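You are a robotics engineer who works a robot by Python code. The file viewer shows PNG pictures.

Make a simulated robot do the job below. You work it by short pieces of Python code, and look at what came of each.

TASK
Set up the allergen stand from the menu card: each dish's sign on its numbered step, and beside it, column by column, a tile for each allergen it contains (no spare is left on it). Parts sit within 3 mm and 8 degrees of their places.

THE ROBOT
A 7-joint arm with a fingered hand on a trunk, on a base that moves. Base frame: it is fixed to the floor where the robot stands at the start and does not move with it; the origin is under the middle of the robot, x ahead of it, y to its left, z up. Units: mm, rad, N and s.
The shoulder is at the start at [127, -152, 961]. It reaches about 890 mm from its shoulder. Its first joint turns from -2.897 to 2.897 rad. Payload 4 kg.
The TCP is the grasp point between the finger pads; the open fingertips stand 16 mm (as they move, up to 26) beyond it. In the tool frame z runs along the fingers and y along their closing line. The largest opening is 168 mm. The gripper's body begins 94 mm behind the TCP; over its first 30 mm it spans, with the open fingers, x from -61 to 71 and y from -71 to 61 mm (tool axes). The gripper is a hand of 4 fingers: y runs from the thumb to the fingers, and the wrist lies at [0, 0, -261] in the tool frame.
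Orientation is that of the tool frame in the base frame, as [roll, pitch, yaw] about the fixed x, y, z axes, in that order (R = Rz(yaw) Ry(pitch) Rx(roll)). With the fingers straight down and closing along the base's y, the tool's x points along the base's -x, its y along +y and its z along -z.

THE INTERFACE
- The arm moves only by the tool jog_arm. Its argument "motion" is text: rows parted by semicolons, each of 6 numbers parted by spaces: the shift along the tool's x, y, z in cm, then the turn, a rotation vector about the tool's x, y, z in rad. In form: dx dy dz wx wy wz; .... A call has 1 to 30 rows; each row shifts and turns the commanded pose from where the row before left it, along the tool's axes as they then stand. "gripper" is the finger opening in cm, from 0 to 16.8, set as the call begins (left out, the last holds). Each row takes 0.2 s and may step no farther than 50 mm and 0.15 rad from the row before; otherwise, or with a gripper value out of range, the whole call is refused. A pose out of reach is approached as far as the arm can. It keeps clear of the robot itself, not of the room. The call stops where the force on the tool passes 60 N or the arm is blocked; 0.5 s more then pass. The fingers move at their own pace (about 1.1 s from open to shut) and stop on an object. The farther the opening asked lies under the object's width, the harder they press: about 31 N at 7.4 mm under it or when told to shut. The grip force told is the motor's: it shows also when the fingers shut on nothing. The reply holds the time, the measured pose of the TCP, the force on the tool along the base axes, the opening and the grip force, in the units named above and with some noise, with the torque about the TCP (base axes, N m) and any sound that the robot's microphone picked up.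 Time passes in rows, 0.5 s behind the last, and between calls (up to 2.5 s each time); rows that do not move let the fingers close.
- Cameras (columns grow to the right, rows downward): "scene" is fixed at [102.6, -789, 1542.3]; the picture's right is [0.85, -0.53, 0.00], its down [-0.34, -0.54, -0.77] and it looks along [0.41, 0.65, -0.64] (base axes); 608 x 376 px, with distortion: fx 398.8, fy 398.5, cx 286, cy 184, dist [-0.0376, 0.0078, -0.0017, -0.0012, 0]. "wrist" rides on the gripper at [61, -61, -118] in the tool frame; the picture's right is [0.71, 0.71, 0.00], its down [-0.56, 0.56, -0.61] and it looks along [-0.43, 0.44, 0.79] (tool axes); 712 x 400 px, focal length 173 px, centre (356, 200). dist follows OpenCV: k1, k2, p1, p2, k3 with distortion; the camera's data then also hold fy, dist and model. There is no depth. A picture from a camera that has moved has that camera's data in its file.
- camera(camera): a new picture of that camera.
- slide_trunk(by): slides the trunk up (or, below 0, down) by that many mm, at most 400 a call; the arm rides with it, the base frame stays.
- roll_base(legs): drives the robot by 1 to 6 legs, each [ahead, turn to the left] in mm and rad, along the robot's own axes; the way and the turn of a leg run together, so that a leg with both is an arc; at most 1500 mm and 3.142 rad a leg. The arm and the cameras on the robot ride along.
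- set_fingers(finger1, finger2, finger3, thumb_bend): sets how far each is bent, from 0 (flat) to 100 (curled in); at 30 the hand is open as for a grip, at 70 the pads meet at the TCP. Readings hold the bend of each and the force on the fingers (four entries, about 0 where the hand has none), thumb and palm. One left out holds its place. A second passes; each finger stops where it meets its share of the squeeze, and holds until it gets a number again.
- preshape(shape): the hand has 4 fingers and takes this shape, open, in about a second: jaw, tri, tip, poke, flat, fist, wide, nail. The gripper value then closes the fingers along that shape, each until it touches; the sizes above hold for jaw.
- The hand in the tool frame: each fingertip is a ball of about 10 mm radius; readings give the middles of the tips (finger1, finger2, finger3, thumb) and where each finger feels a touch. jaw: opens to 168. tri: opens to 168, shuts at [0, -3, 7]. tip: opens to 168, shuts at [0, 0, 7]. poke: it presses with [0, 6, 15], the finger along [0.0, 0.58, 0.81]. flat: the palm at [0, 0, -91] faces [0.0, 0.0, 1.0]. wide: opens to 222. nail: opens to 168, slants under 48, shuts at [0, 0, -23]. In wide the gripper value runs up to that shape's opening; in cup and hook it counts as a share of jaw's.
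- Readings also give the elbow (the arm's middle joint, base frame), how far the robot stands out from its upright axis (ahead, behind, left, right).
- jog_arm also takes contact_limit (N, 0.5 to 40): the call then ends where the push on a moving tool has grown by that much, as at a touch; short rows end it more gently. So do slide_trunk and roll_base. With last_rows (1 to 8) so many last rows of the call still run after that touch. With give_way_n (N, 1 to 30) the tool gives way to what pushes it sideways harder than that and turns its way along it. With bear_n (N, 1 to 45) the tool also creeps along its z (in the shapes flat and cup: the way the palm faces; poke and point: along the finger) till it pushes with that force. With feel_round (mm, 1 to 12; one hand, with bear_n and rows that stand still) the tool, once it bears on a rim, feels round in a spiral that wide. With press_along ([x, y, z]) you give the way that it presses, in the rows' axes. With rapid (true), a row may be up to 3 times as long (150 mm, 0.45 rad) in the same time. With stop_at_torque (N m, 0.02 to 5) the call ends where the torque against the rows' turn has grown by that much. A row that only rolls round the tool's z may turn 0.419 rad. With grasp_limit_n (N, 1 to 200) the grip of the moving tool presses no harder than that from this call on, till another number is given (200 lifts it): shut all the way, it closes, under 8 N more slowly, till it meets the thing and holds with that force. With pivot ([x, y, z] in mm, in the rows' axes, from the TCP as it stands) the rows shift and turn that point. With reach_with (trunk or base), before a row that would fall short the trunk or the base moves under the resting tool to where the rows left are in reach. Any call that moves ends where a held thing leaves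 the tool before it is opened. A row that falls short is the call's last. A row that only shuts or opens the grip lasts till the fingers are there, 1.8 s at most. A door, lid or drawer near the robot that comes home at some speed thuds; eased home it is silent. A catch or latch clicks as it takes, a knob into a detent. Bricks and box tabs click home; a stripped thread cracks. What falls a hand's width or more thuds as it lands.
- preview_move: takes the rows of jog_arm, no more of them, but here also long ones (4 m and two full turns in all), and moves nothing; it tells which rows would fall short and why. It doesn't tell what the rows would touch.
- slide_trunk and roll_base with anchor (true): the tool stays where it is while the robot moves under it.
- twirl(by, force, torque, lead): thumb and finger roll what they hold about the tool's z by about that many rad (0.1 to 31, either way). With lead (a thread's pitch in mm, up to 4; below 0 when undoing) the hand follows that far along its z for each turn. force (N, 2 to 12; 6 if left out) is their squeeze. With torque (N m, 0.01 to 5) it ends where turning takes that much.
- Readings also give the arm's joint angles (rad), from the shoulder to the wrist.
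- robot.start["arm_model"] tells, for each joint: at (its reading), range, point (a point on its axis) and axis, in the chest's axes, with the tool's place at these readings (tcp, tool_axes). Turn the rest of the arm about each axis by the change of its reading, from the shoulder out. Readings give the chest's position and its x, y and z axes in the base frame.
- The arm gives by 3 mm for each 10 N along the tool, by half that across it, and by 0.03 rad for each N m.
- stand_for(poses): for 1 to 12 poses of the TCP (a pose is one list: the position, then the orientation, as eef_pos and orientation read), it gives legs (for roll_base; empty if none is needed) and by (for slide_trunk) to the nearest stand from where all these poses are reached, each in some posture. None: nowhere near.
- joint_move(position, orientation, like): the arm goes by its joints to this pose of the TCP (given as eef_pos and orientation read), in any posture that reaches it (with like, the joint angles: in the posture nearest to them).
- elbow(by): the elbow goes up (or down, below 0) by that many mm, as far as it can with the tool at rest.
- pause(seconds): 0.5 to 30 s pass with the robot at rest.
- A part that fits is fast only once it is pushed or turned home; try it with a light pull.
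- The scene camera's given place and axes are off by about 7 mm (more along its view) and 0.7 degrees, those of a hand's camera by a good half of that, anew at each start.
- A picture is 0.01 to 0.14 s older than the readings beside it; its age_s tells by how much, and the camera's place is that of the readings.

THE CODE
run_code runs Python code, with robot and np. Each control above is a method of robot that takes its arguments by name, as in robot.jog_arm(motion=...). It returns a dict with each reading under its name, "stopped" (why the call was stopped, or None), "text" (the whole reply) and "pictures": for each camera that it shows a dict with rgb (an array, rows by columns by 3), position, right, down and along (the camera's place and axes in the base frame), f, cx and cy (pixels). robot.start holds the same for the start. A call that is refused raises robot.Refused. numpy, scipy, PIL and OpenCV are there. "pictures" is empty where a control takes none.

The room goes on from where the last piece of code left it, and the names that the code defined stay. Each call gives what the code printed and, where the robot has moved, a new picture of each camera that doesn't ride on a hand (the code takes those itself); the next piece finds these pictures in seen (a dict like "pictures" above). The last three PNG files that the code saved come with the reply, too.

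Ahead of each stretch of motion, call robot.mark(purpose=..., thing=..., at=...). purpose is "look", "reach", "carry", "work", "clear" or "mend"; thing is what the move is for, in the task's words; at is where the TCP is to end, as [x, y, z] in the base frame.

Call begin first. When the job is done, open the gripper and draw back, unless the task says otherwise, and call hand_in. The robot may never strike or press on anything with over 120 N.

Request:
begin()

```text
The code runs in /workdir/runs/start0.
time_s: 0.0
eef_pos: [333.7, -228.6, 1073.2]
orientation: [3.141, -0.001, -3.14]
ft_force: [-0.1, -0.3, -0.7]
torque: [0.03, -0.01, 0.0]
width: 167.8
gripper_force: 0.2
shape: jaw
bend: [30.0, 30.0, 30.0, 30.0]
finger forces: [0.0, 0.1, 0.1, 0.0, 0.1, 0.0]
fingertips: [[93.2, 0.4, 6.6], [-0.3, 92.6, 6.5], [-93.0, 0.0, 7.4], [-0.2, -92.8, 6.8]]
joint angles: [1.157, -0.675, -0.37, 1.943, -0.382, 1.569, -1.67]
elbow: [73.1, -120.6, 1297.9]
trunk travel left (down, up): [-525.0, 65.0]
robot x, y, heading: [1.9, -2.4, -0.001]
stands out: [439.0, 255.0, 267.0, 334.0]
chest position: [1.9, 0.2, 1042.2]
chest axes: [[1.0, 0.0, 0.0], [0.0, 1.0, 0.0], [0.0, 0.0, 1.0]]
at 0 s; pictures: scene
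```

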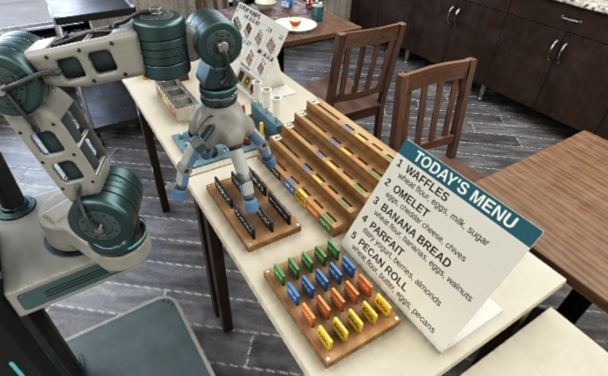

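```python
from PIL import Image
import cv2, json
print(robot.start.keys())
print(robot.start['text'])
print(robot.start['arm_model'])
s=robot.camera(camera='scene'); w=robot.camera(camera='wrist')
for r in (s,w):
    for k,p in r['pictures'].items():
        print(k,{a:b for a,b in p.items() if a!='rgb'})
S=s['pictures']['scene']; W=w['pictures']['wrist']
Image.fromarray(S['rgb']).resize((608*3,376*3),Image.LANCZOS).save('s.png')
Image.fromarray(W['rgb']).resize((712*2,400*2),Image.LANCZOS).save('w.png')
```

```text
dict_keys(['stopped', 'text', 'time_s', 'eef_pos', 'orientation', 'ft_force', 'torque', 'width', 'gripper_force', 'shape', 'bend', 'finger forces', 'fingertips', 'joint angles', 'elbow', 'trunk travel left (down, up)', 'robot x, y, heading', 'stands out', 'chest position', 'chest axes', 'pictures', 'arm_model'])
time_s: 0.0
eef_pos: [333.7, -228.6, 1073.2]
orientation: [3.141, -0.001, -3.14]
ft_force: [-0.1, -0.3, -0.7]
torque: [0.03, -0.01, 0.0]
width: 167.8
gripper_force: 0.2
shape: jaw
bend: [30.0, 30.0, 30.0, 30.0]
finger forces: [0.0, 0.1, 0.1, 0.0, 0.1, 0.0]
fingertips: [[93.2, 0.4, 6.6], [-0.3, 92.6, 6.5], [-93.0, 0.0, 7.4], [-0.2, -92.8, 6.8]]
joint angles: [1.157, -0.675, -0.37, 1.943, -0.382, 1.569, -1.67]
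elbow: [73.1, -120.6, 1297.9]
trunk travel left (down, up): [-525.0, 65.0]
robot x, y, heading: [1.9, -2.4, -0.001]
stands out: [439.0, 255.0, 267.0, 334.0]
chest position: [1.9, 0.2, 1042.2]
chest axes: [[1.0, 0.0, 0.0], [0.0, 1.0, 0.0], [0.0, 0.0, 1.0]]
{'at': [1.15698, -0.67614, -0.37071, 1.94325, -0.38153, 1.56905, -1.67011], 'range': [[-2.86234, 2.86234], [-2.35619, 2.35619], [-1.46608, 2.05949], [0.03491, 2.56563], [-1.46608, 1.46608], [-2.00713, 2.00713], [-3.00197, 3.00197]], 'point': [[60.0, 0.0, -159.7], [126.8, -151.9, -79.7], [126.8, -151.9, 0.1], [72.3, -123.5, 257.6], [259.9, -221.4, 293.1], [334.4, -228.8, 293.0], [334.4, -228.7, 223.0]], 'axis': [[0.0, 0.0, -1.0], [0.0, 0.0, -1.0], [0.4625, 0.8866, 0.0], [0.4625, 0.8866, 0.0], [-0.0017, 0.0008, -1.0], [0.0991, 0.9951, 0.0006], [0.0002, 0.0006, -1.0]], 'slides': [False, False, False, False, False, False, False], 'tcp': [334.4, -228.6, 32.2], 'tool_axes': [[-1.0, -0.0001, -0.0002], [-0.0001, 1.0, 0.0006], [0.0002, 0.0006, -1.0]]}
scene {'position': array([ 102.6, -789. , 1542.3]), 'right': array([ 0.8482, -0.5296,  0.    ]), 'down': array([-0.3375, -0.5406, -0.7706]), 'along': array([ 0.4081,  0.6537, -0.6373]), 'f': 398.8, 'cx': 286.0, 'cy': 184.0, 'fy': 398.5, 'dist': array([-0.0376,  0.0078, -0.0017, -0.0012,  0.    ]), 'model': 'radial', 'age_s': 0.088}
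wrist {'position': array([ 272.9, -288.9, 1191. ]), 'right': array([-0.7077,  0.7065,  0.0013]), 'down': array([0.5573, 0.557 , 0.6158]), 'along': array([ 0.4343,  0.4364, -0.7879]), 'f': 173.4, 'cx': 356.0, 'cy': 200.0, 'age_s': 0.044}
at 0 s; pictures: s.png, w.png
```

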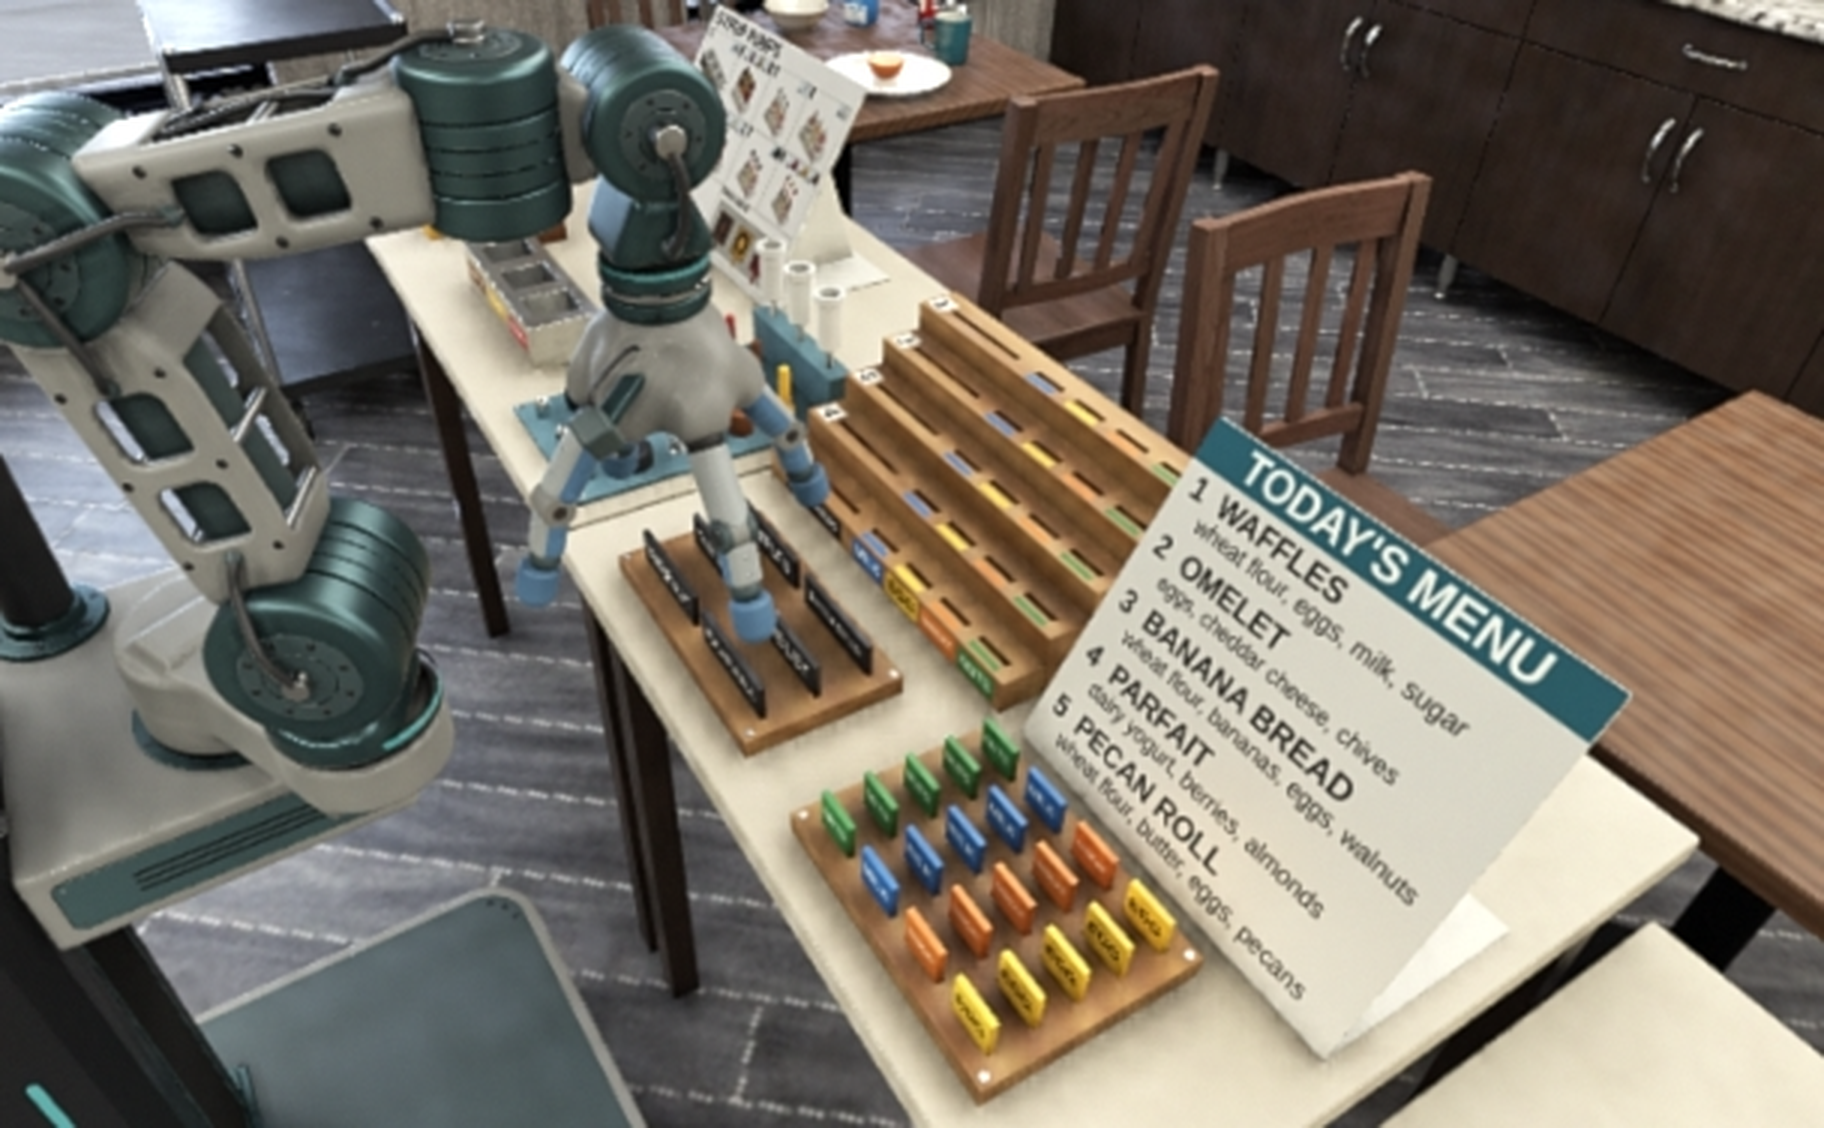

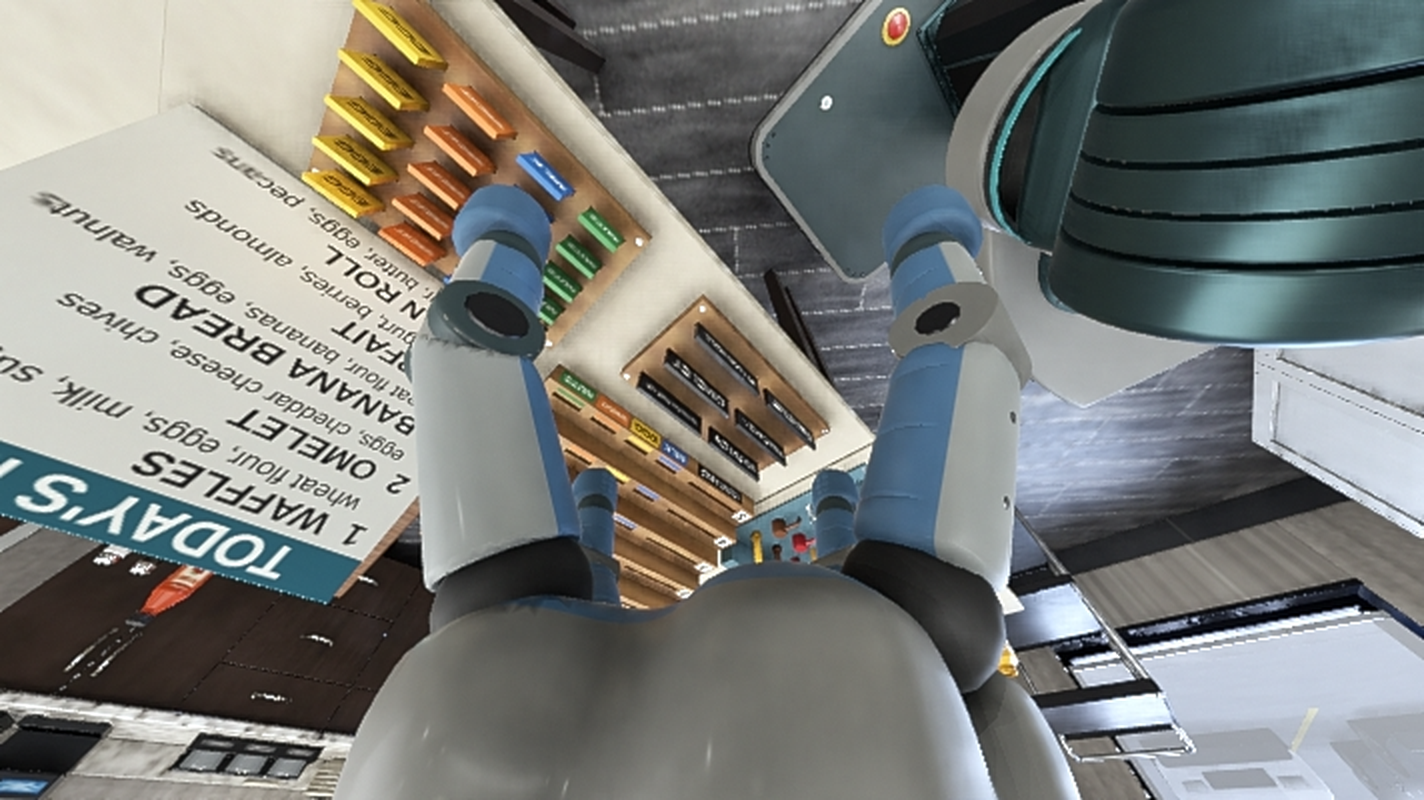

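```python
def avg(cam,n=8):
    ps=[robot.camera(camera=cam) for _ in range(n)]
    P=dict(ps[-1]['pictures'][cam])
    P['rgb']=np.mean([p['pictures'][cam]['rgb'].astype(float) for p in ps],0)
    for k in ('position','right','down','along'):
        P[k]=np.mean([p['pictures'][cam][k] for p in ps],0)
    P['eef']=np.mean([p['eef_pos'] for p in ps],0) if 'eef_pos' in ps[0] else None
    P['r']=ps[-1]
    return P
def crop(P,x0,y0,x1,y1,k,name,grid=0,rot=0):
    im=np.clip(P['rgb'] if isinstance(P,dict) else P,0,255).astype(np.float32)
    c=cv2.resize(im[y0:y1,x0:x1],None,fx=k,fy=k,interpolation=cv2.INTER_CUBIC)
    c=np.ascontiguousarray(np.clip(c,0,255).astype(np.uint8))
    if grid:
        for x in range((x0//grid+1)*grid,x1,grid):
            X=int((x-x0+.5)*k); cv2.line(c,(X,0),(X,10),(255,0,0),1); cv2.putText(c,str(x),(X-12,24),0,0.4,(255,0,0),1)
        for y in range((y0//grid+1)*grid,y1,grid):
            Y=int((y-y0+.5)*k); cv2.line(c,(0,Y),(10,Y),(255,0,0),1); cv2.putText(c,str(y),(12,Y+4),0,0.4,(255,0,0),1)
    if rot: c=np.rot90(c,rot)
    Image.fromarray(c).save(name)
S0=avg('scene',12); W0=avg('wrist',12)
print(W0['r'].keys()); print(W0['r']['text'])
crop(S0,195,85,405,260,7,'a.png',10)
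crop(S0,250,225,415,376,8,'b.png',10)
crop(W0,260,130,440,310,7,'c.png',10)
```

```text
dict_keys(['stopped', 'text', 'taken', 'pictures'])
taken
at 0 s; pictures: a.png, b.png, c.png
```

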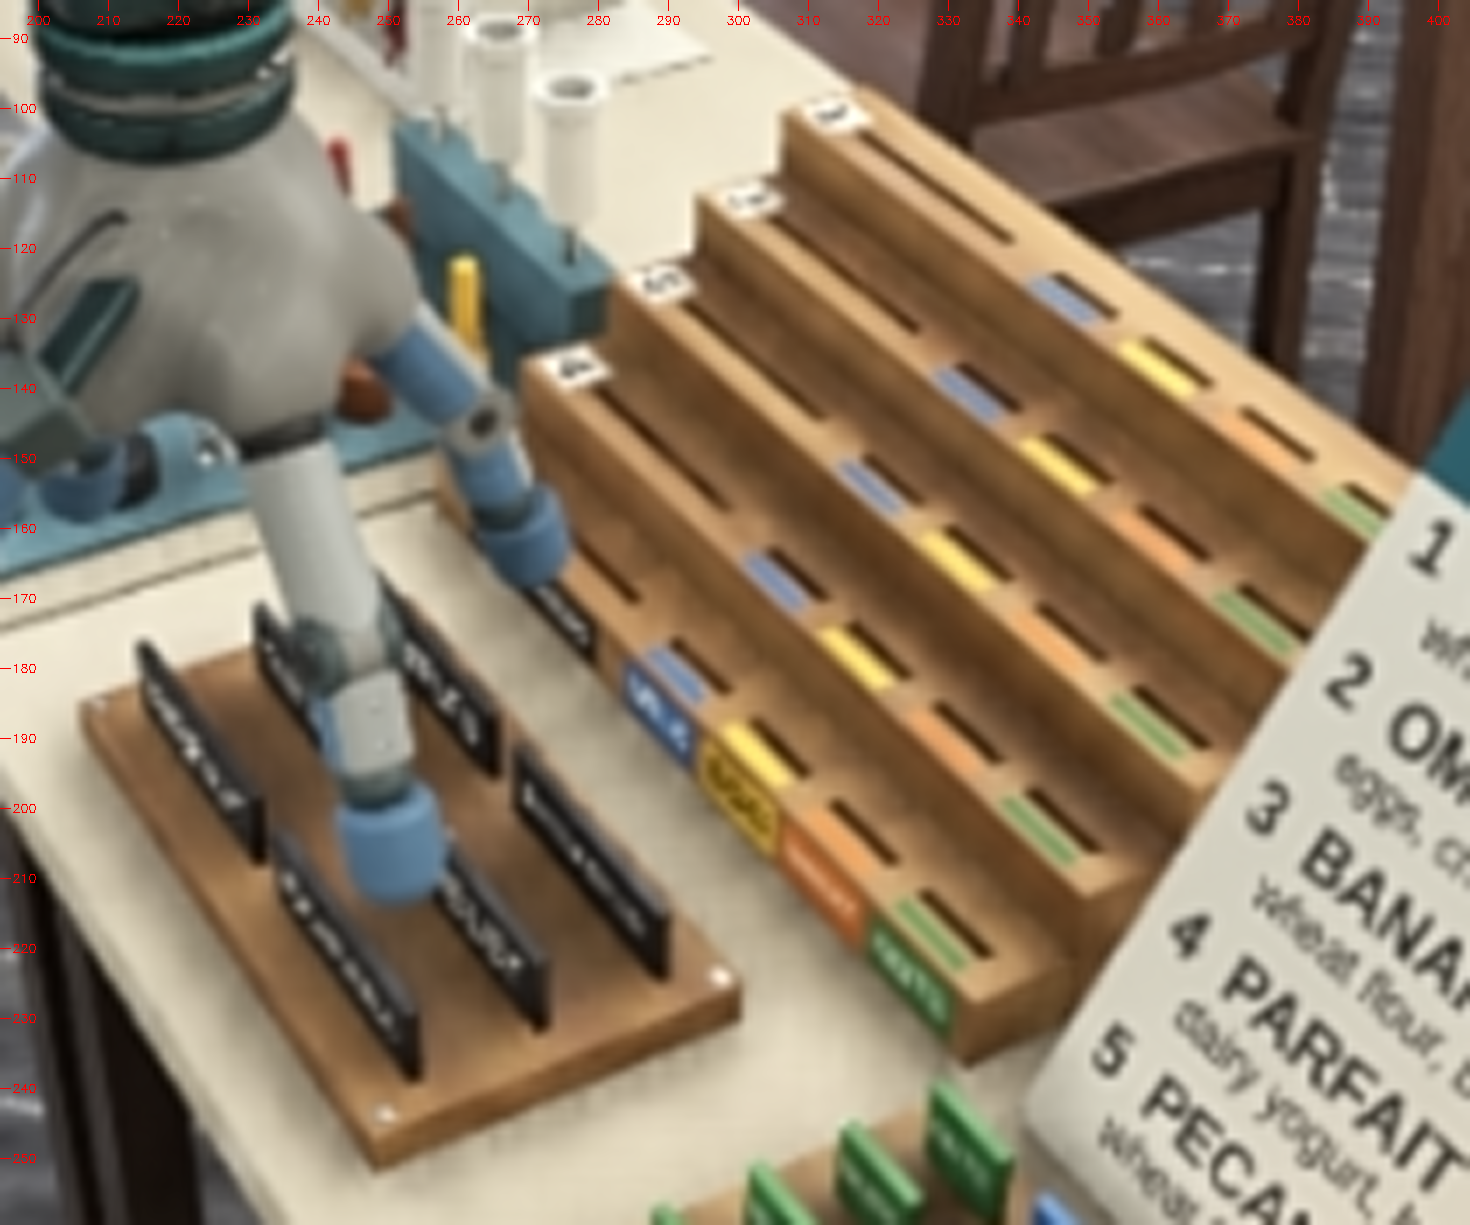

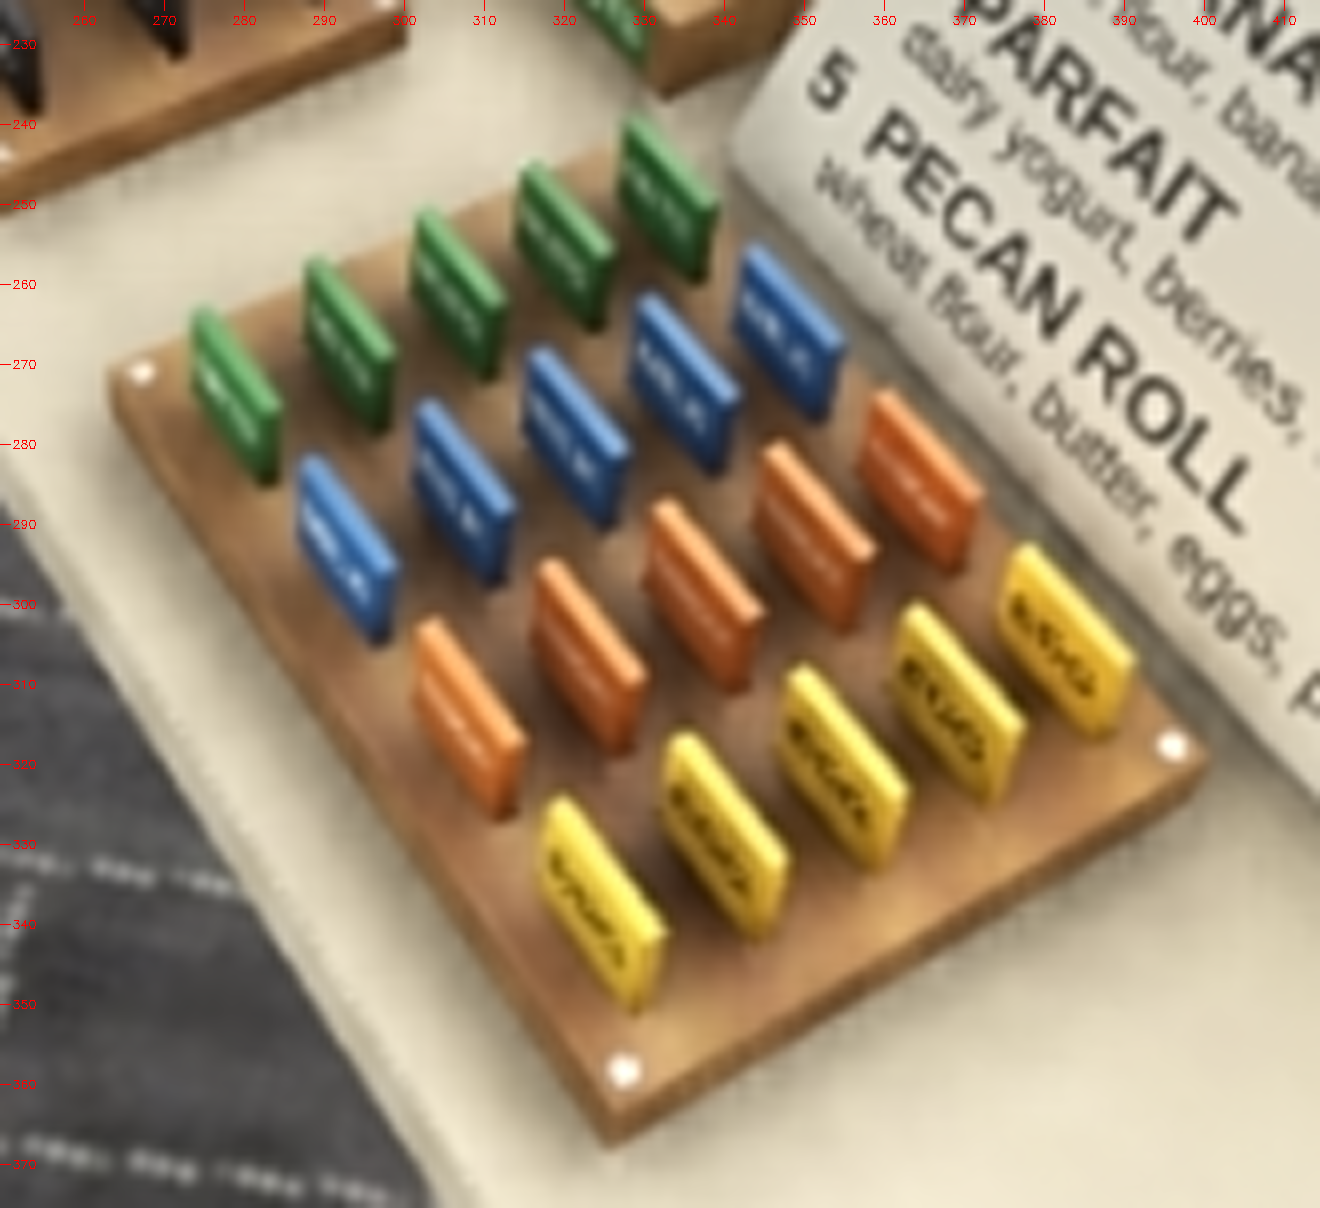

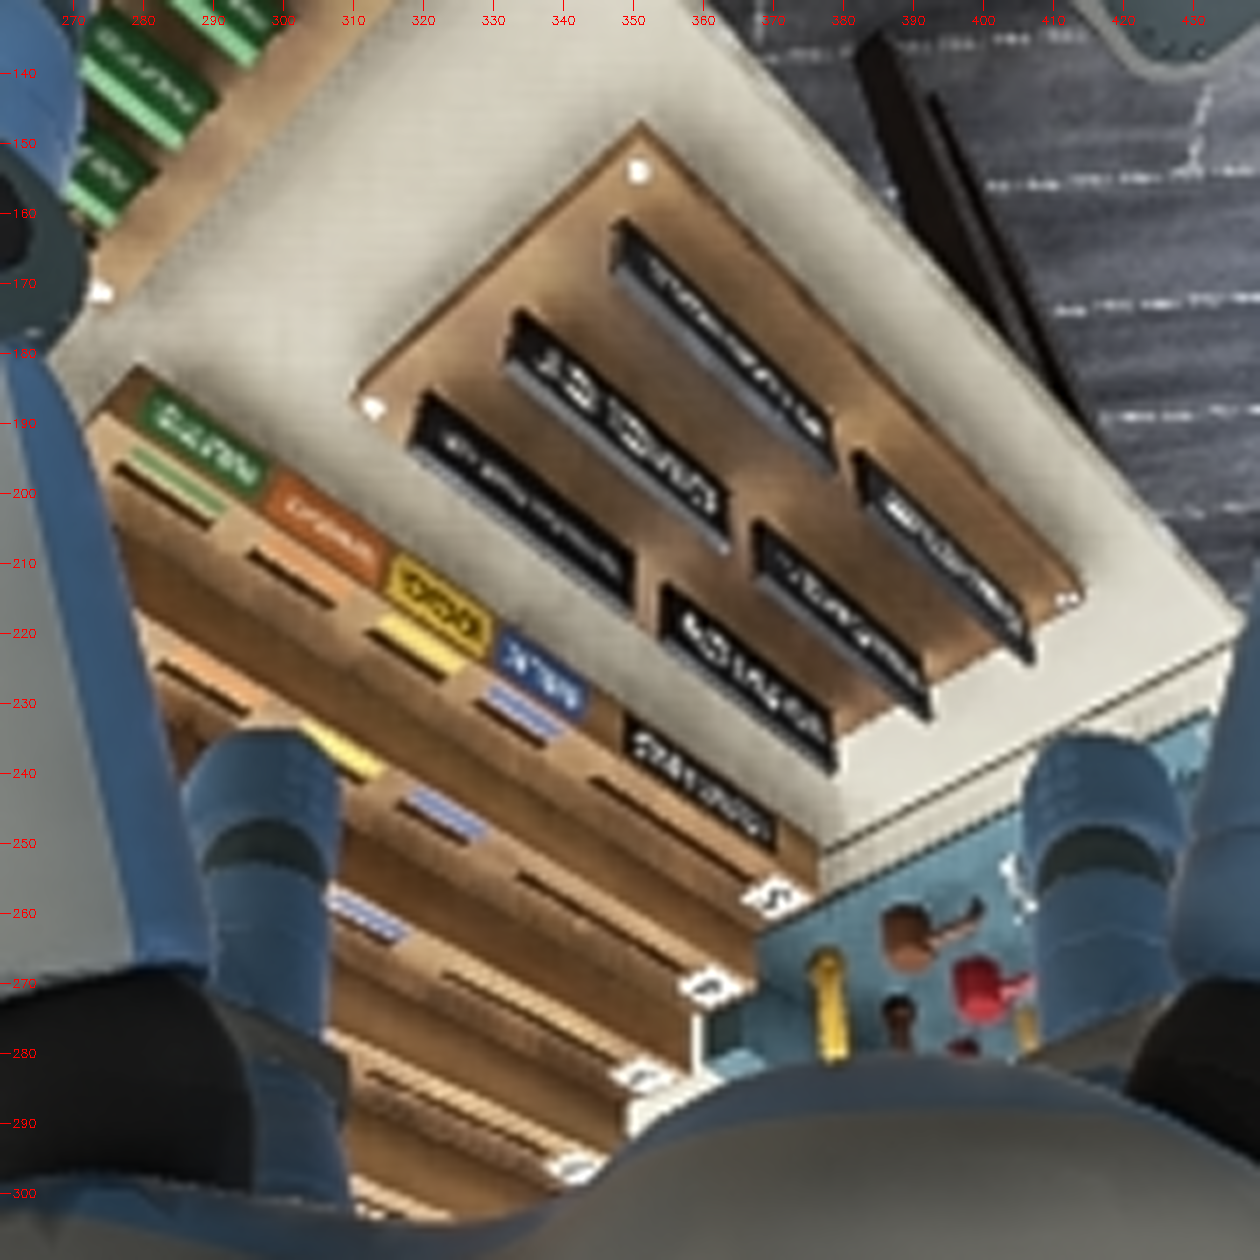

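```python
from scipy.spatial.transform import Rotation as Rot
from scipy.optimize import least_squares
np.set_printoptions(precision=2,suppress=True,linewidth=150)
def camR(P): 
    M=np.array([P['right'],P['down'],P['along']]); u,_,vt=np.linalg.svd(M); return u@vt
def Kof(P): return np.array([[P['f'],0,P['cx']],[0,P.get('fy',P['f']),P['cy']],[0,0,1.]])
def proj(P,X):
    X=np.atleast_2d(np.array(X,float)); c=(X-P['position'])@camR(P).T
    x=c[:,0]/c[:,2]; y=c[:,1]/c[:,2]
    if 'dist' in P:
        k1,k2,p1,p2,k3=P['dist']; r2=x*x+y*y; rad=1+k1*r2+k2*r2**2+k3*r2**3
        x,y=x*rad+2*p1*x*y+p2*(r2+2*x*x), y*rad+p1*(r2+2*y*y)+2*p2*x*y
    return np.c_[P['f']*x+P['cx']-0.5,P.get('fy',P['f'])*y+P['cy']-0.5]
def ray(P,uv):
    uv=np.array(uv,float)+0.5
    n=cv2.undistortPoints(uv.reshape(1,1,2),Kof(P),np.array(P.get('dist',np.zeros(5)))).ravel()
    d=camR(P).T@np.array([n[0],n[1],1]); return d/np.linalg.norm(d)
def onz(P,uv,z):
    d=ray(P,uv); return P['position']+d*(z-P['position'][2])/d[2]
def tri(obs):
    A=np.zeros((3,3));b=np.zeros(3)
    for P,uv in obs:
        d=ray(P,uv); M=np.eye(3)-np.outer(d,d); A+=M; b+=M@P['position']
    X=np.linalg.solve(A,b)
    return X,[ (proj(P,X)[0]-uv).round(1) for P,uv in obs]
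a=lambda X,Y:(195+X/7-.5,85+Y/7-.5)
b=lambda X,Y:(250+X/8-.5,225+Y/8-.5)
c=lambda X,Y:(260+X/7-.5,130+Y/7-.5)
pairs={'sb--':(a(386,1114),c(638,170)),'sb+-':(a(720,976),c(373,407)),'sb-+':(a(100,705),c(1066,599)),
'tb-+':(b(142,373),(639/2-.5,241/2-.5)),
'n4':(a(572,368),c(710,987)),'n3':(a(660,283),c(645,1077)),'n2':(a(748,200),c(577,1167)),
'5N':(a(958,922),c(165,497)),'5W':(a(865,832),c(292,579)),'5E':(a(778,750),c(405,654)),'5M':(a(698,668),c(511,723)),'4M':(a(795,573),c(433,826))}
for k,(u,v) in pairs.items(): print(k,*tri([(S0,u),(W0,v)]))
crop(W0,140,0,340,190,7,'c.png',10)
```

```text
sb-- [ 389.01 -178.01  800.68] [array([ 3.4, -2. ]), array([ 3. , -2.9])]
sb+- [ 518.33 -191.19  816.67] [array([ 2.2, -3.2]), array([ 1.7, -3.5])]
sb-+ [412.72 135.99 756.13] [array([ 3.4, -1.4]), array([ 2.8, -1.8])]
tb-+ [ 382.12 -276.49  803.33] [array([ 3.4, -2.1]), array([ 3.1, -3.2])]
n4 [596.26  55.   915.47] [array([-0.5, -1.9]), array([-0.7, -2. ])]
n3 [646.2   66.31 933.01] [array([-0.5, -1.5]), array([-0.7, -1.6])]
n2 [694.19  72.61 954.11] [array([-0.5, -1.2]), array([-0.6, -1.3])]
5N [ 596.92 -226.3   832.07] [array([ 1.4, -3. ]), array([ 1.1, -3.1])]
5W [ 593.32 -171.82  836.94] [array([ 1.3, -3.1]), array([ 0.9, -3.2])]
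5E [ 587.71 -120.67  844.31] [array([ 1.1, -3.4]), array([ 0.7, -3.5])]
5M [582.72 -69.76 852.06] [array([ 0.8, -3.3]), array([ 0.4, -3.3])]
4M [624.06 -72.86 883.67] [array([ 0.3, -3. ]), array([ 0., -3.])]
at 0 s; pictures: c.png
```

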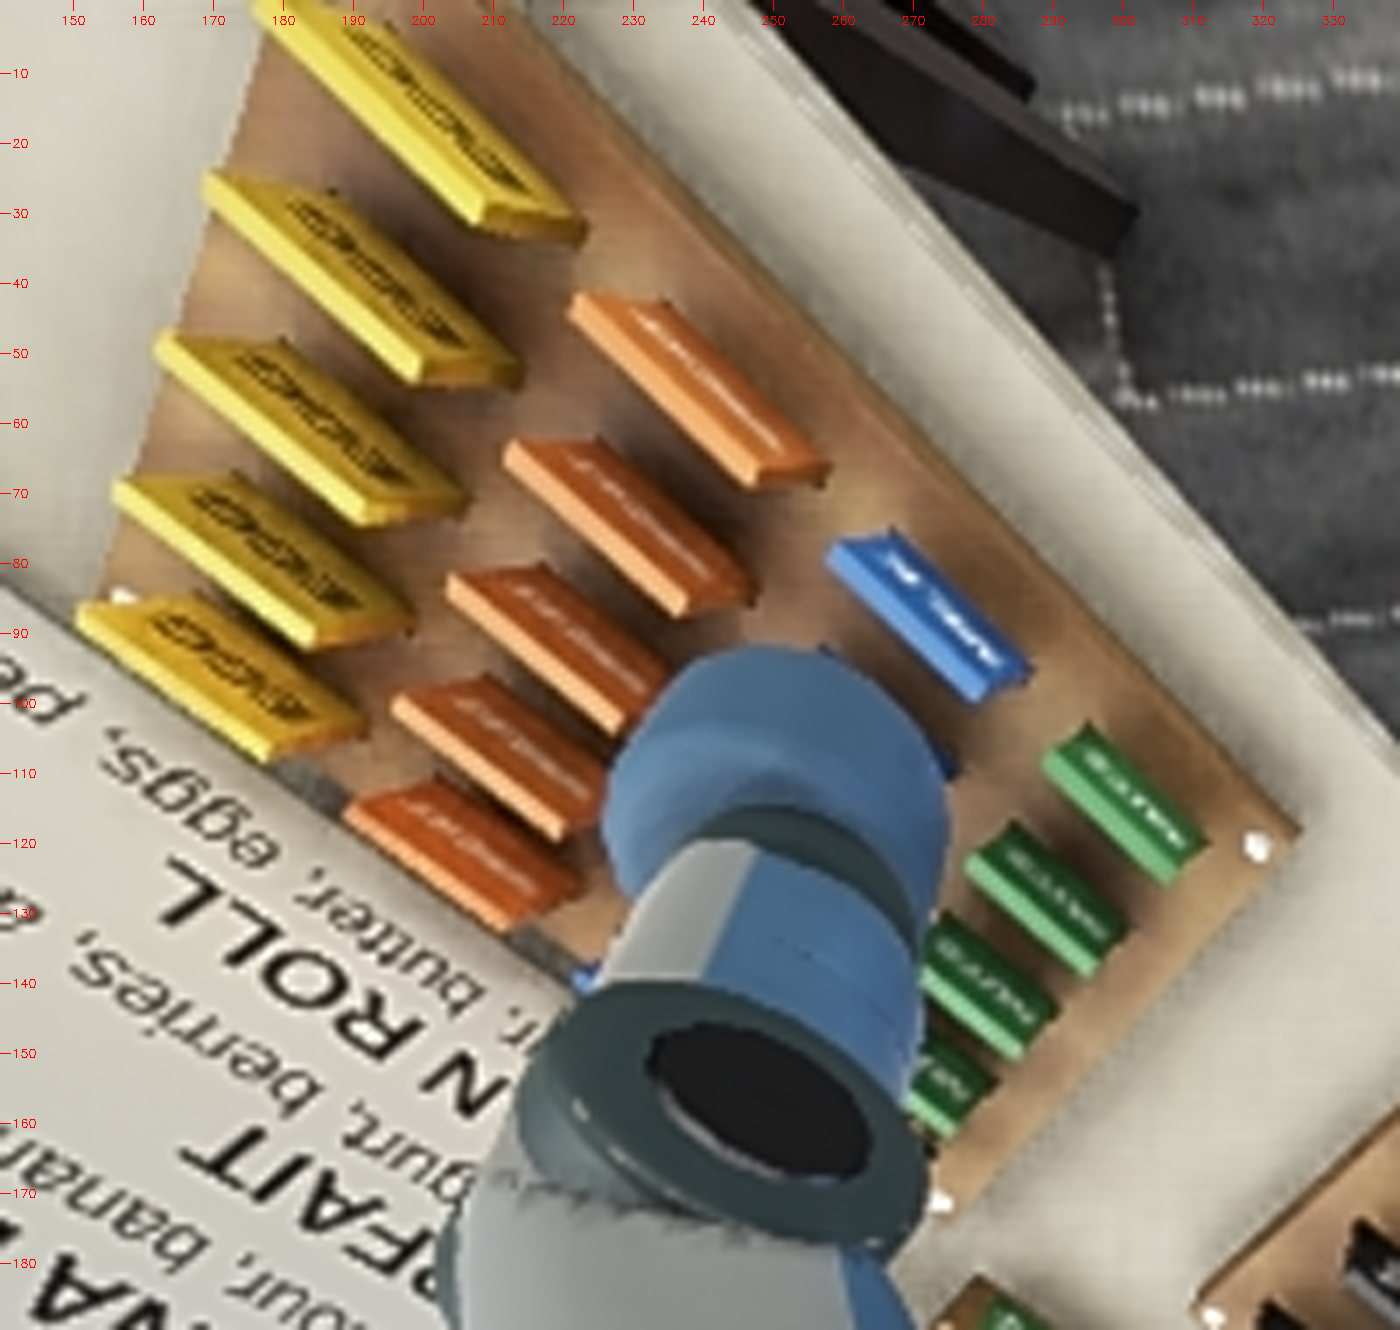

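```python
d=lambda X,Y:(140+X/7-.5,0+Y/7-.5)
def Rz(t): return np.array([[np.cos(t),-np.sin(t),0],[np.sin(t),np.cos(t),0],[0,0,1]])
def Rof(o): return Rot.from_euler('xyz',o).as_matrix()
# parameters: name -> (init, sigma)
PR={}
def par(n,v,s): PR[n]=[float(v),float(v),s]
for i in range(3):
    par(f'st{i}',0,7); par(f'sr{i}',0,0.012); par(f'wt{i}',0,4); par(f'wr{i}',0,0.007)
for n,v,s in [('tx',450,100),('ty',-390,100),('tyaw',0,.2),('tz',800,100),('ta',75,50),('tb',110,50),('tpx',33,20),('tpy',52,20),('th',28,20),('tw',38,20),('tt',6,2),('tox',0,3),
              ('gx',450,100),('gy',-50,100),('gyaw',0,.2),('ga',60,50),('gb',120,50),('gpx',42,20),('gpy',110,30),('gw',95,30),('gh',28,20),('gox',0,3),('gdz',0,1),
              ('kx',590,100),('ky',-70,100),('kyaw',0,.2),('kz',830,100),('kdx',45,20),('kdz',25,20),('kpy',50,20),('ksy',85,30),('ksl',95,30),('ktl',38,10),('kny',150,40),('knx',0,10),('kfx',-15,15),('kry',-180,30),('kly',165,30)]: par(n,v,s)
def cur(): return {k:v[0] for k,v in PR.items()}
def TB(q,x,y,z): return np.array([q['tx'],q['ty'],q['tz']])+Rz(q['tyaw'])@[x,y,z]
def GB(q,x,y,z): return np.array([q['gx'],q['gy'],q['tz']+q['gdz']])+Rz(q['gyaw'])@[x,y,z]
def KB(q,x,y,z): return np.array([q['kx'],q['ky'],q['kz']])+Rz(q['kyaw'])@[x,y,z]
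def model(q,n):
    t=n[0]
    if t=='tdot': return TB(q,n[1]*q['ta'],n[2]*q['tb'],0)
    if t=='gdot': return GB(q,n[1]*q['ga'],n[2]*q['gb'],0)
    if t=='tile': # col (0 green..3 yellow), row (0 front), end (+1 left), 
        return TB(q,q['tox']+(n[2]-2)*q['tpx'],(1.5-n[1])*q['tpy']+n[3]*q['tw']/2,q['th'])
    if t=='sign': # col (0 left,1 right), row, end
        return GB(q,q['gox']+(n[2]-1)*q['gpx'],(0.5-n[1])*q['gpy']+n[3]*q['gw']/2,q['gh'])
    if t=='slot': # step number, col (0 milk..3 nuts, -1 sign), end
        k=5-n[1]
        y=q['ksy']+n[3]*q['ksl']/2 if n[2]<0 else -n[2]*q['kpy']+n[3]*q['ktl']/2
        return KB(q,k*q['kdx'],y,k*q['kdz'])
    if t=='num': k=5-n[1]; return KB(q,k*q['kdx']+q['knx'],q['kny'],k*q['kdz'])
    if t=='kc': k=5-n[1]; return KB(q,k*q['kdx']+q['kfx'],q['kly'] if n[2]>0 else q['kry'],k*q['kdz'])
    if t=='xyz': return np.array(n[1:])
def fix(P,q=None):
    q=q or cur(); Q=dict(P); R=camR(P)
    pre='s' if 'dist' in P else 'w'
    Q['position']=P['position']+R.T@[q[pre+'t0'],q[pre+'t1'],q[pre+'t2']]
    R2=Rot.from_rotvec([q[pre+'r0'],q[pre+'r1'],q[pre+'r2']]).as_matrix()@R
    Q['right'],Q['down'],Q['along']=R2
    return Q
V={'S0':S0,'W0':W0}
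OBS=[]
def ob(v,n,uv,s=0.4): OBS.append((v,n,np.array(uv,float),s))
ob('S0',('gdot',-1,-1),a(386,1114));ob('S0',('gdot',1,-1),a(720,976));ob('S0',('gdot',-1,1),a(100,705))
ob('W0',('gdot',-1,-1),c(638,170));ob('W0',('gdot',1,-1),c(373,407));ob('W0',('gdot',-1,1),c(1066,599))
ob('S0',('tdot',-1,1),b(142,373));ob('S0',('tdot',-1,-1),b(624,1070));ob('S0',('tdot',1,-1),b(1172,745))
ob('W0',('tdot',-1,1),d(1256,846));ob('W0',('tdot',1,1),d(940,1202))
for n,uv in [((0,0,1),(203,313)),((0,0,-1),(272,412)),((0,4,1),(632,117)),((0,4,-1),(709,212)),((3,0,1),(556,800)),((3,0,-1),(655,940)),((3,4,1),(1022,547)),((3,4,-1),(1127,666)),((1,0,1),(310,458)),((1,0,-1),(390,572)),((2,0,1),(426,622)),((2,0,-1),(515,746)),((2,4,1),(880,393)),((2,4,-1),(974,499))]: ob('S0',('tile',)+n,b(*uv),.6)
for n,uv in [((0,0,-1),(1046,762)),((0,0,1),(1172,878)),((1,0,-1),(832,551)),((1,0,1),(982,696)),((2,0,-1),(574,305)),((2,0,1),(755,478)),((3,1,-1),(206,182)),((3,1,1),(420,372)),((3,4,-1),(80,615)),((3,4,1),(273,752)),((2,4,-1),(350,810)),((2,4,1),(510,922))]: ob('W0',('tile',)+n,d(*uv),.6)
for n,uv in [((0,0,1),(143,643)),((0,0,-1),(259,800)),((1,0,1),(279,830)),((1,0,-1),(414,1012)),((1,2,1),(521,752)),((1,2,-1),(664,912)),((0,1,1),(260,604)),((1,1,-1),(543,962))]: ob('S0',('sign',)+n,a(*uv),.8)
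for n,uv in [((1,0,-1),(613,265)),((1,0,1),(833,474)),((1,1,-1),(507,362)),((1,1,1),(727,549)),((1,2,-1),(411,445)),((1,2,1),(631,613)),((0,0,1),(1032,660)),((0,1,1),(930,716)),((0,2,1),(835,771)),((0,2,-1),(662,628))]: ob('W0',('sign',)+n,c(*uv),.8)
for n,uv in [((5,3,0),(958,922)),((5,2,0),(865,832)),((5,1,0),(778,750)),((5,0,0),(698,668)),((4,0,0),(797,573)),((4,3,0),(1065,820)),((3,3,0),(1172,720)),((3,0,0),(888,478)),((2,0,0),(985,385)),((1,0,0),(1082,296)),((1,2,0),(1279,433)),((2,2,0),(1175,536)),((1,-1,1),(866,138)),((1,-1,-1),(1013,243)),((4,-1,1),(598,390)),((4,-1,-1),(730,508)),((5,-1,-1),(638,602)),((2,-1,-1),(918,332))]: ob('S0',('slot',)+n,a(*uv),.6)
for n,uv in [((5,3,0),(165,497)),((5,2,0),(292,579)),((5,1,0),(405,654)),((5,0,0),(511,723)),((4,0,0),(433,826)),((4,2,0),(205,688)),((5,-1,-1),(592,780)),((5,-1,1),(750,882)),((4,-1,-1),(517,876)),((3,-1,-1),(443,975)),((5,3,-1),(116,468)),((5,3,1),(212,526))]: ob('W0',('slot',)+n,c(*uv),.6)
for n,u,v in [(4,(572,368),(710,987)),(3,(660,283),(645,1077)),(2,(748,200),(577,1167))]: ob('S0',('num',n),a(*u),.6); ob('W0',('num',n),c(*v),.6)
ob('S0',('num',1),a(832,116),.6); ob('W0',('num',5),c(775,897),.6)
for n,uv in [((5,-1),(975,1003)),((4,-1),(1088,897)),((4,1),(522,362)),((2,1),(697,195)),((1,1),(783,113))]: ob('S0',('kc',)+n,a(*uv),.8)
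# fingertips in the scene picture
r0=robot.start; R0=Rof(r0['orientation'])
tips=[np.array(r0['eef_pos'])+R0@t for t in np.array(r0['fingertips'])]
print(proj(S0,tips))
ob('S0',('xyz',*tips[3]),a(392,858),1.0); ob('S0',('xyz',*tips[2]),a(527,545),1.0); ob('S0',('xyz',*tips[0]),(538/3-.5,585/3-.5),1.0)
def solve(show=True,extra=None):
    ks=list(PR); 
    def res(x):
        q=dict(zip(ks,x)); C={v:fix(P,q) for v,P in V.items()}
        r=[(proj(C[v],model(q,n))[0]-uv)/s for v,n,uv,s in OBS]
        r.append([(q[k]-PR[k][1])/PR[k][2] for k in ks])
        if extra: r.append(extra(q,C))
        return np.concatenate(r)
    o=least_squares(res,[PR[k][0] for k in ks],x_scale=[PR[k][2] for k in ks],loss='soft_l1',f_scale=2)
    sd=np.sqrt(np.diag(np.linalg.inv(o.jac.T@o.jac)))
    for k,x in zip(ks,o.x): PR[k][0]=x
    if show:
        print('; '.join(f'{k}={x:.4g}±{s:.2g}' for k,x,s in zip(ks,o.x,sd)))
        rr=o.fun[:2*len(OBS)].reshape(-1,2); print('rms',np.sqrt((rr**2).mean()))
        for O,r in zip(OBS,rr):
            if np.abs(r).max()>2.2: print(O[0],O[1],r*O[3])
solve()
```

```text
[[186.78 192.71]
 [213.12 152.27]
 [274.59 161.07]
 [256.41 203.82]]
st0=0.941±4; sr0=-0.009465±0.0041; wt0=0.6578±2.2; wr0=-0.005662±0.004; st1=2.334±3.2; sr1=-0.01251±0.0053; wt1=-4.246±2.3; wr1=0.004123±0.0047; st2=9.884±6.9; sr2=0.004769±0.0052; wt2=-0.1515±3.7; wr2=0.006375±0.0054; tx=467.1±3.7; ty=-403.9±3; tyaw=-0.0336±0.006; tz=813.5±6; ta=85.37±1.2; tb=118.7±1.6; tpx=36.05±0.49; tpy=58.42±0.77; th=31.29±1.3; tw=40.11±0.64; tt=6±2; tox=-0.04006±0.79; gx=463.3±3.7; gy=-61.47±6.2; gyaw=-0.03064±0.0066; ga=68.13±1; gb=128.8±1.9; gpx=49.99±0.93; gpy=127.8±2.3; gw=109.7±2; gh=30.77±1.2; gox=0.07858±0.85; gdz=0.02652±0.92; kx=610.7±5.5; ky=-51.52±6.5; kyaw=-0.02054±0.0075; kz=828.1±6.1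; kdx=45.42±0.69; kdz=29.92±0.55; kpy=58.72±0.89; ksy=103.5±1.9; ksl=108.1±2.4; ktl=40.29±2.3; kny=179±3; knx=-0.562±1.4; kfx=-18.06±1.4; kry=-212.6±3.4; kly=194.3±3.8
rms 0.4125607938158024
at 0 s; pictures: none, as the robot has not moved
```

```python
q=cur(); SC=fix(S0); WC=fix(W0)
s3=lambda X,Y:(X/3-.5,Y/3-.5); w2=lambda X,Y:(X/2-.5,Y/2-.5)
# board thickness
top=onz(SC,b(612,1113),q['tz']); 
for z in (795,798,801,804): print(z,onz(SC,b(612,1148),z),top)
zt=799
for n,u in [('card bl',s3(1023,742)),('card br',s3(1325,1058)),('foot',s3(1507,932)),('tab edge',s3(915,1126)),('tab edge2',s3(565,535)),('tab far',s3(1698,840)),('tab2',s3(365,238))]: print(n,onz(SC,u,zt))
print('card tl',tri([(SC,s3(1222,416)),(WC,w2(333,603))]))
print('card br',tri([(SC,s3(1325,1058)),(WC,w2(190,103))]))
for n,u in [('leg',s3(685,992)),('leg2',s3(645,950)),('leg3',s3(497,635))]: print(n,onz(SC,u,0))
for z in (200,250,300,350): print('base corner',z,onz(SC,s3(510,890),z),onz(WC,w2(845,280),z),onz(WC,w2(750,150),z))
# far things near the left end of the stand
for n,u in [('tube top',s3(830,293)),('teal',a(610,272))]: print(n,[onz(SC,u,z) for z in (880,920,960)])
oR=[np.pi,0,np.pi/2]
print(Rof(oR))
poses=[list(model(q,('slot',1,-1,0))+[0,0,30])+oR,list(model(q,('slot',1,2,0))+[0,0,80])+oR,list(model(q,('tile',3,0,0)))+oR,list(model(q,('sign',0,0,0)))+oR,list(model(q,('tile',0,0,0)))+oR]
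print(np.array(poses))
print(robot.stand_for(poses=[[float(x) for x in p] for p in poses])['text'])
```

```text
795 [ 370.73 -526.74  795.  ] [ 369.1  -526.49  813.52]
798 [ 369.66 -527.78  798.  ] [ 369.1  -526.49  813.52]
801 [ 368.59 -528.83  801.  ] [ 369.1  -526.49  813.52]
804 [ 367.52 -529.87  804.  ] [ 369.1  -526.49  813.52]
card bl [ 581.88 -302.87  799.  ]
card br [ 578.01 -624.08  799.  ]
foot [ 763.19 -630.77  799.  ]
tab edge [ 327.81 -517.29  799.  ]
tab edge2 [366.06 150.94 799.  ]
tab far [ 962.55 -662.4   799.  ]
tab2 [378.17 953.68 799.  ]
card tl (array([ 746.24, -294.14, 1055.44]), [array([-0. , -0.2]), array([ 0.1, -0.3])])
card br (array([ 577.8 , -624.02,  798.  ]), [array([-0.2,  0.3]), array([-0.2,  0.3])])
leg [401.73 101.35   0.  ]
leg2 [382.22 192.19   0.  ]
leg3 [426.37 948.32   0.  ]
base corner 200 [232.99 239.59 200.  ] [240.42 206.28 200.  ] [ 234.82 -209.83  200.  ]
base corner 250 [228.26 201.22 250.  ] [241.92 181.13 250.  ] [ 236.6  -213.93  250.  ]
base corner 300 [223.52 162.85 300.  ] [243.41 155.99 300.  ] [ 238.38 -218.03  300.  ]
base corner 350 [218.79 124.48 350.  ] [244.91 130.84 350.  ] [ 240.16 -222.13  350.  ]
tube top [array([777.45, 322.05, 880.  ]), array([736.44, 254.4 , 920.  ]), array([695.42, 186.75, 960.  ])]
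teal [array([697.88, 157.6 , 880.  ]), array([661.73, 100.01, 920.  ]), array([625.58,  42.42, 960.  ])]
[[ 0.  1.  0.]
 [ 1. -0. -0.]
 [ 0.  0. -1.]]
[[ 794.5    48.18  977.75    3.14    0.      1.57]
 [ 789.96 -172.66 1027.75    3.14    0.      1.57]
 [ 392.06 -489.09  844.82    3.14    0.      1.57]
 [ 415.33    3.94  844.32    3.14    0.      1.57]
 [ 397.95 -313.92  844.82    3.14    0.      1.57]]
legs: [[0.0, -0.785], [212.1, 0.0], [0.0, 1.833]]
by: 0.0
at 0 s; pictures: scene
```

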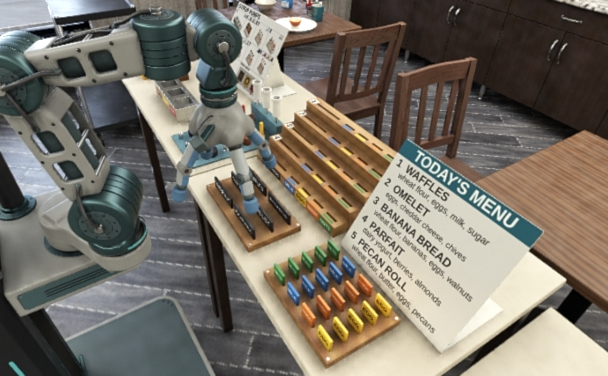

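```python
RD=Rof([np.pi,0,np.pi/2])
def rowstr(rows): return '; '.join(' '.join(f'{v:.4f}' for v in r) for r in rows)
def rel(p0,R0,p1,R1): return np.r_[R0.T@(np.array(p1)-p0)/10,Rot.from_matrix(R0.T@R1).as_rotvec()]
def prev(wps,p=None,R=None):
    p=np.array(last['eef_pos']) if p is None else p; R=Rof(last['orientation']) if R is None else R
    rows=[]
    for P1,R1 in wps: rows.append(rel(p,R,P1,R1)); p,R=np.array(P1,float),R1
    return robot.preview_move(motion=rowstr(rows))
last=robot.start
for dx in (70,100,120):
    o=np.array([dx,0,0])
    for nm,path in [('signs',[[415,4,900],[415,4,838],[415,4,1000],[794,48,1015],[794,48,965]]),('tiles',[[392,-489,900],[392,-489,838],[392,-400,1000],[790,-172,1015],[790,-172,965]]),('s2',[[412,-125,900],[412,-125,838],[398,-314,900],[398,-314,838]])]:
        print(dx,nm,prev([(np.array(p)-o,RD) for p in path])['text'])
```

```text
70 signs every row is in reach
fingertips at the last pose, as now bent (base frame): [[725.0, 140.0, 958.0], [818.0, 47.0, 959.0], [725.0, -46.0, 958.0], [632.0, 48.0, 958.0]]
70 tiles would fall short: row 4 (row 4: the arm can't take that pose from this posture; short by 22.0 mm and 0.0 rad; another posture of the arm reaches the last pose; with reach_with the robot looks for a place from which the rows are in reach)
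fingertips at the last pose, as now bent (base frame): [[721.0, -80.0, 958.0], [814.0, -173.0, 958.0], [721.0, -266.0, 958.0], [628.0, -173.0, 958.0]]
70 s2 every row is in reach
fingertips at the last pose, as now bent (base frame): [[329.0, -221.0, 831.0], [422.0, -314.0, 831.0], [329.0, -407.0, 831.0], [236.0, -314.0, 831.0]]
100 signs every row is in reach
fingertips at the last pose, as now bent (base frame): [[695.0, 140.0, 958.0], [788.0, 47.0, 958.0], [695.0, -46.0, 958.0], [602.0, 48.0, 958.0]]
100 tiles every row is in reach
fingertips at the last pose, as now bent (base frame): [[691.0, -80.0, 958.0], [784.0, -173.0, 958.0], [691.0, -266.0, 958.0], [598.0, -172.0, 958.0]]
100 s2 every row is in reach
fingertips at the last pose, as now bent (base frame): [[299.0, -221.0, 831.0], [392.0, -314.0, 831.0], [299.0, -407.0, 831.0], [206.0, -314.0, 831.0]]
120 signs every row is in reach
fingertips at the last pose, as now bent (base frame): [[675.0, 140.0, 958.0], [768.0, 47.0, 958.0], [675.0, -46.0, 958.0], [582.0, 48.0, 958.0]]
120 tiles every row is in reach
fingertips at the last pose, as now bent (base frame): [[671.0, -80.0, 958.0], [764.0, -173.0, 958.0], [671.0, -266.0, 958.0], [578.0, -172.0, 958.0]]
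120 s2 every row is in reach
fingertips at the last pose, as now bent (base frame): [[279.0, -221.0, 831.0], [372.0, -314.0, 831.0], [279.0, -407.0, 831.0], [186.0, -314.0, 831.0]]
at 0 s; pictures: scene
```

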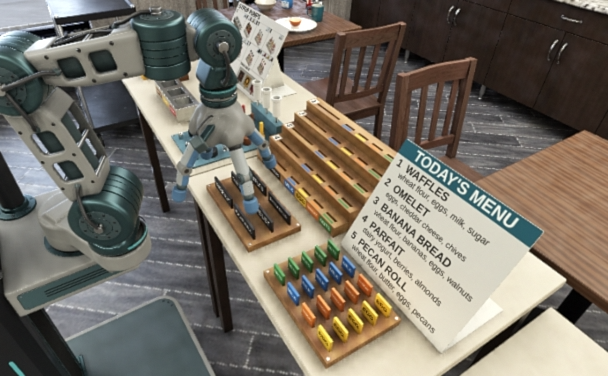

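```python
im=cv2.resize(np.clip(S0['rgb'],0,255).astype(np.uint8),None,fx=4,fy=4,interpolation=cv2.INTER_CUBIC)
def dr(im,P,pts,k,col,x0=0,y0=0,closed=False):
    uv=((proj(P,pts)+.5-[x0,y0])*k*16).astype(np.int32); cv2.polylines(im,[uv],closed,col,1,cv2.LINE_AA,4)
th=np.linspace(0,2*np.pi,40)
for z,col in [(880,(255,0,0)),(910,(0,255,0)),(940,(255,255,0))]:
    dr(im,SC,np.c_[128+65*np.cos(th),-152+65*np.sin(th),z+0*th],4,col)
dr(im,SC,np.c_[62+65*np.cos(th),65*np.sin(th),882+0*th],4,(255,0,255))
Image.fromarray(im[500:1400,:1000]).save('a.png')
crop(S0,200,30,330,160,9,'b.png',10)
```

```text
at 0 s; pictures: a.png, b.png
```

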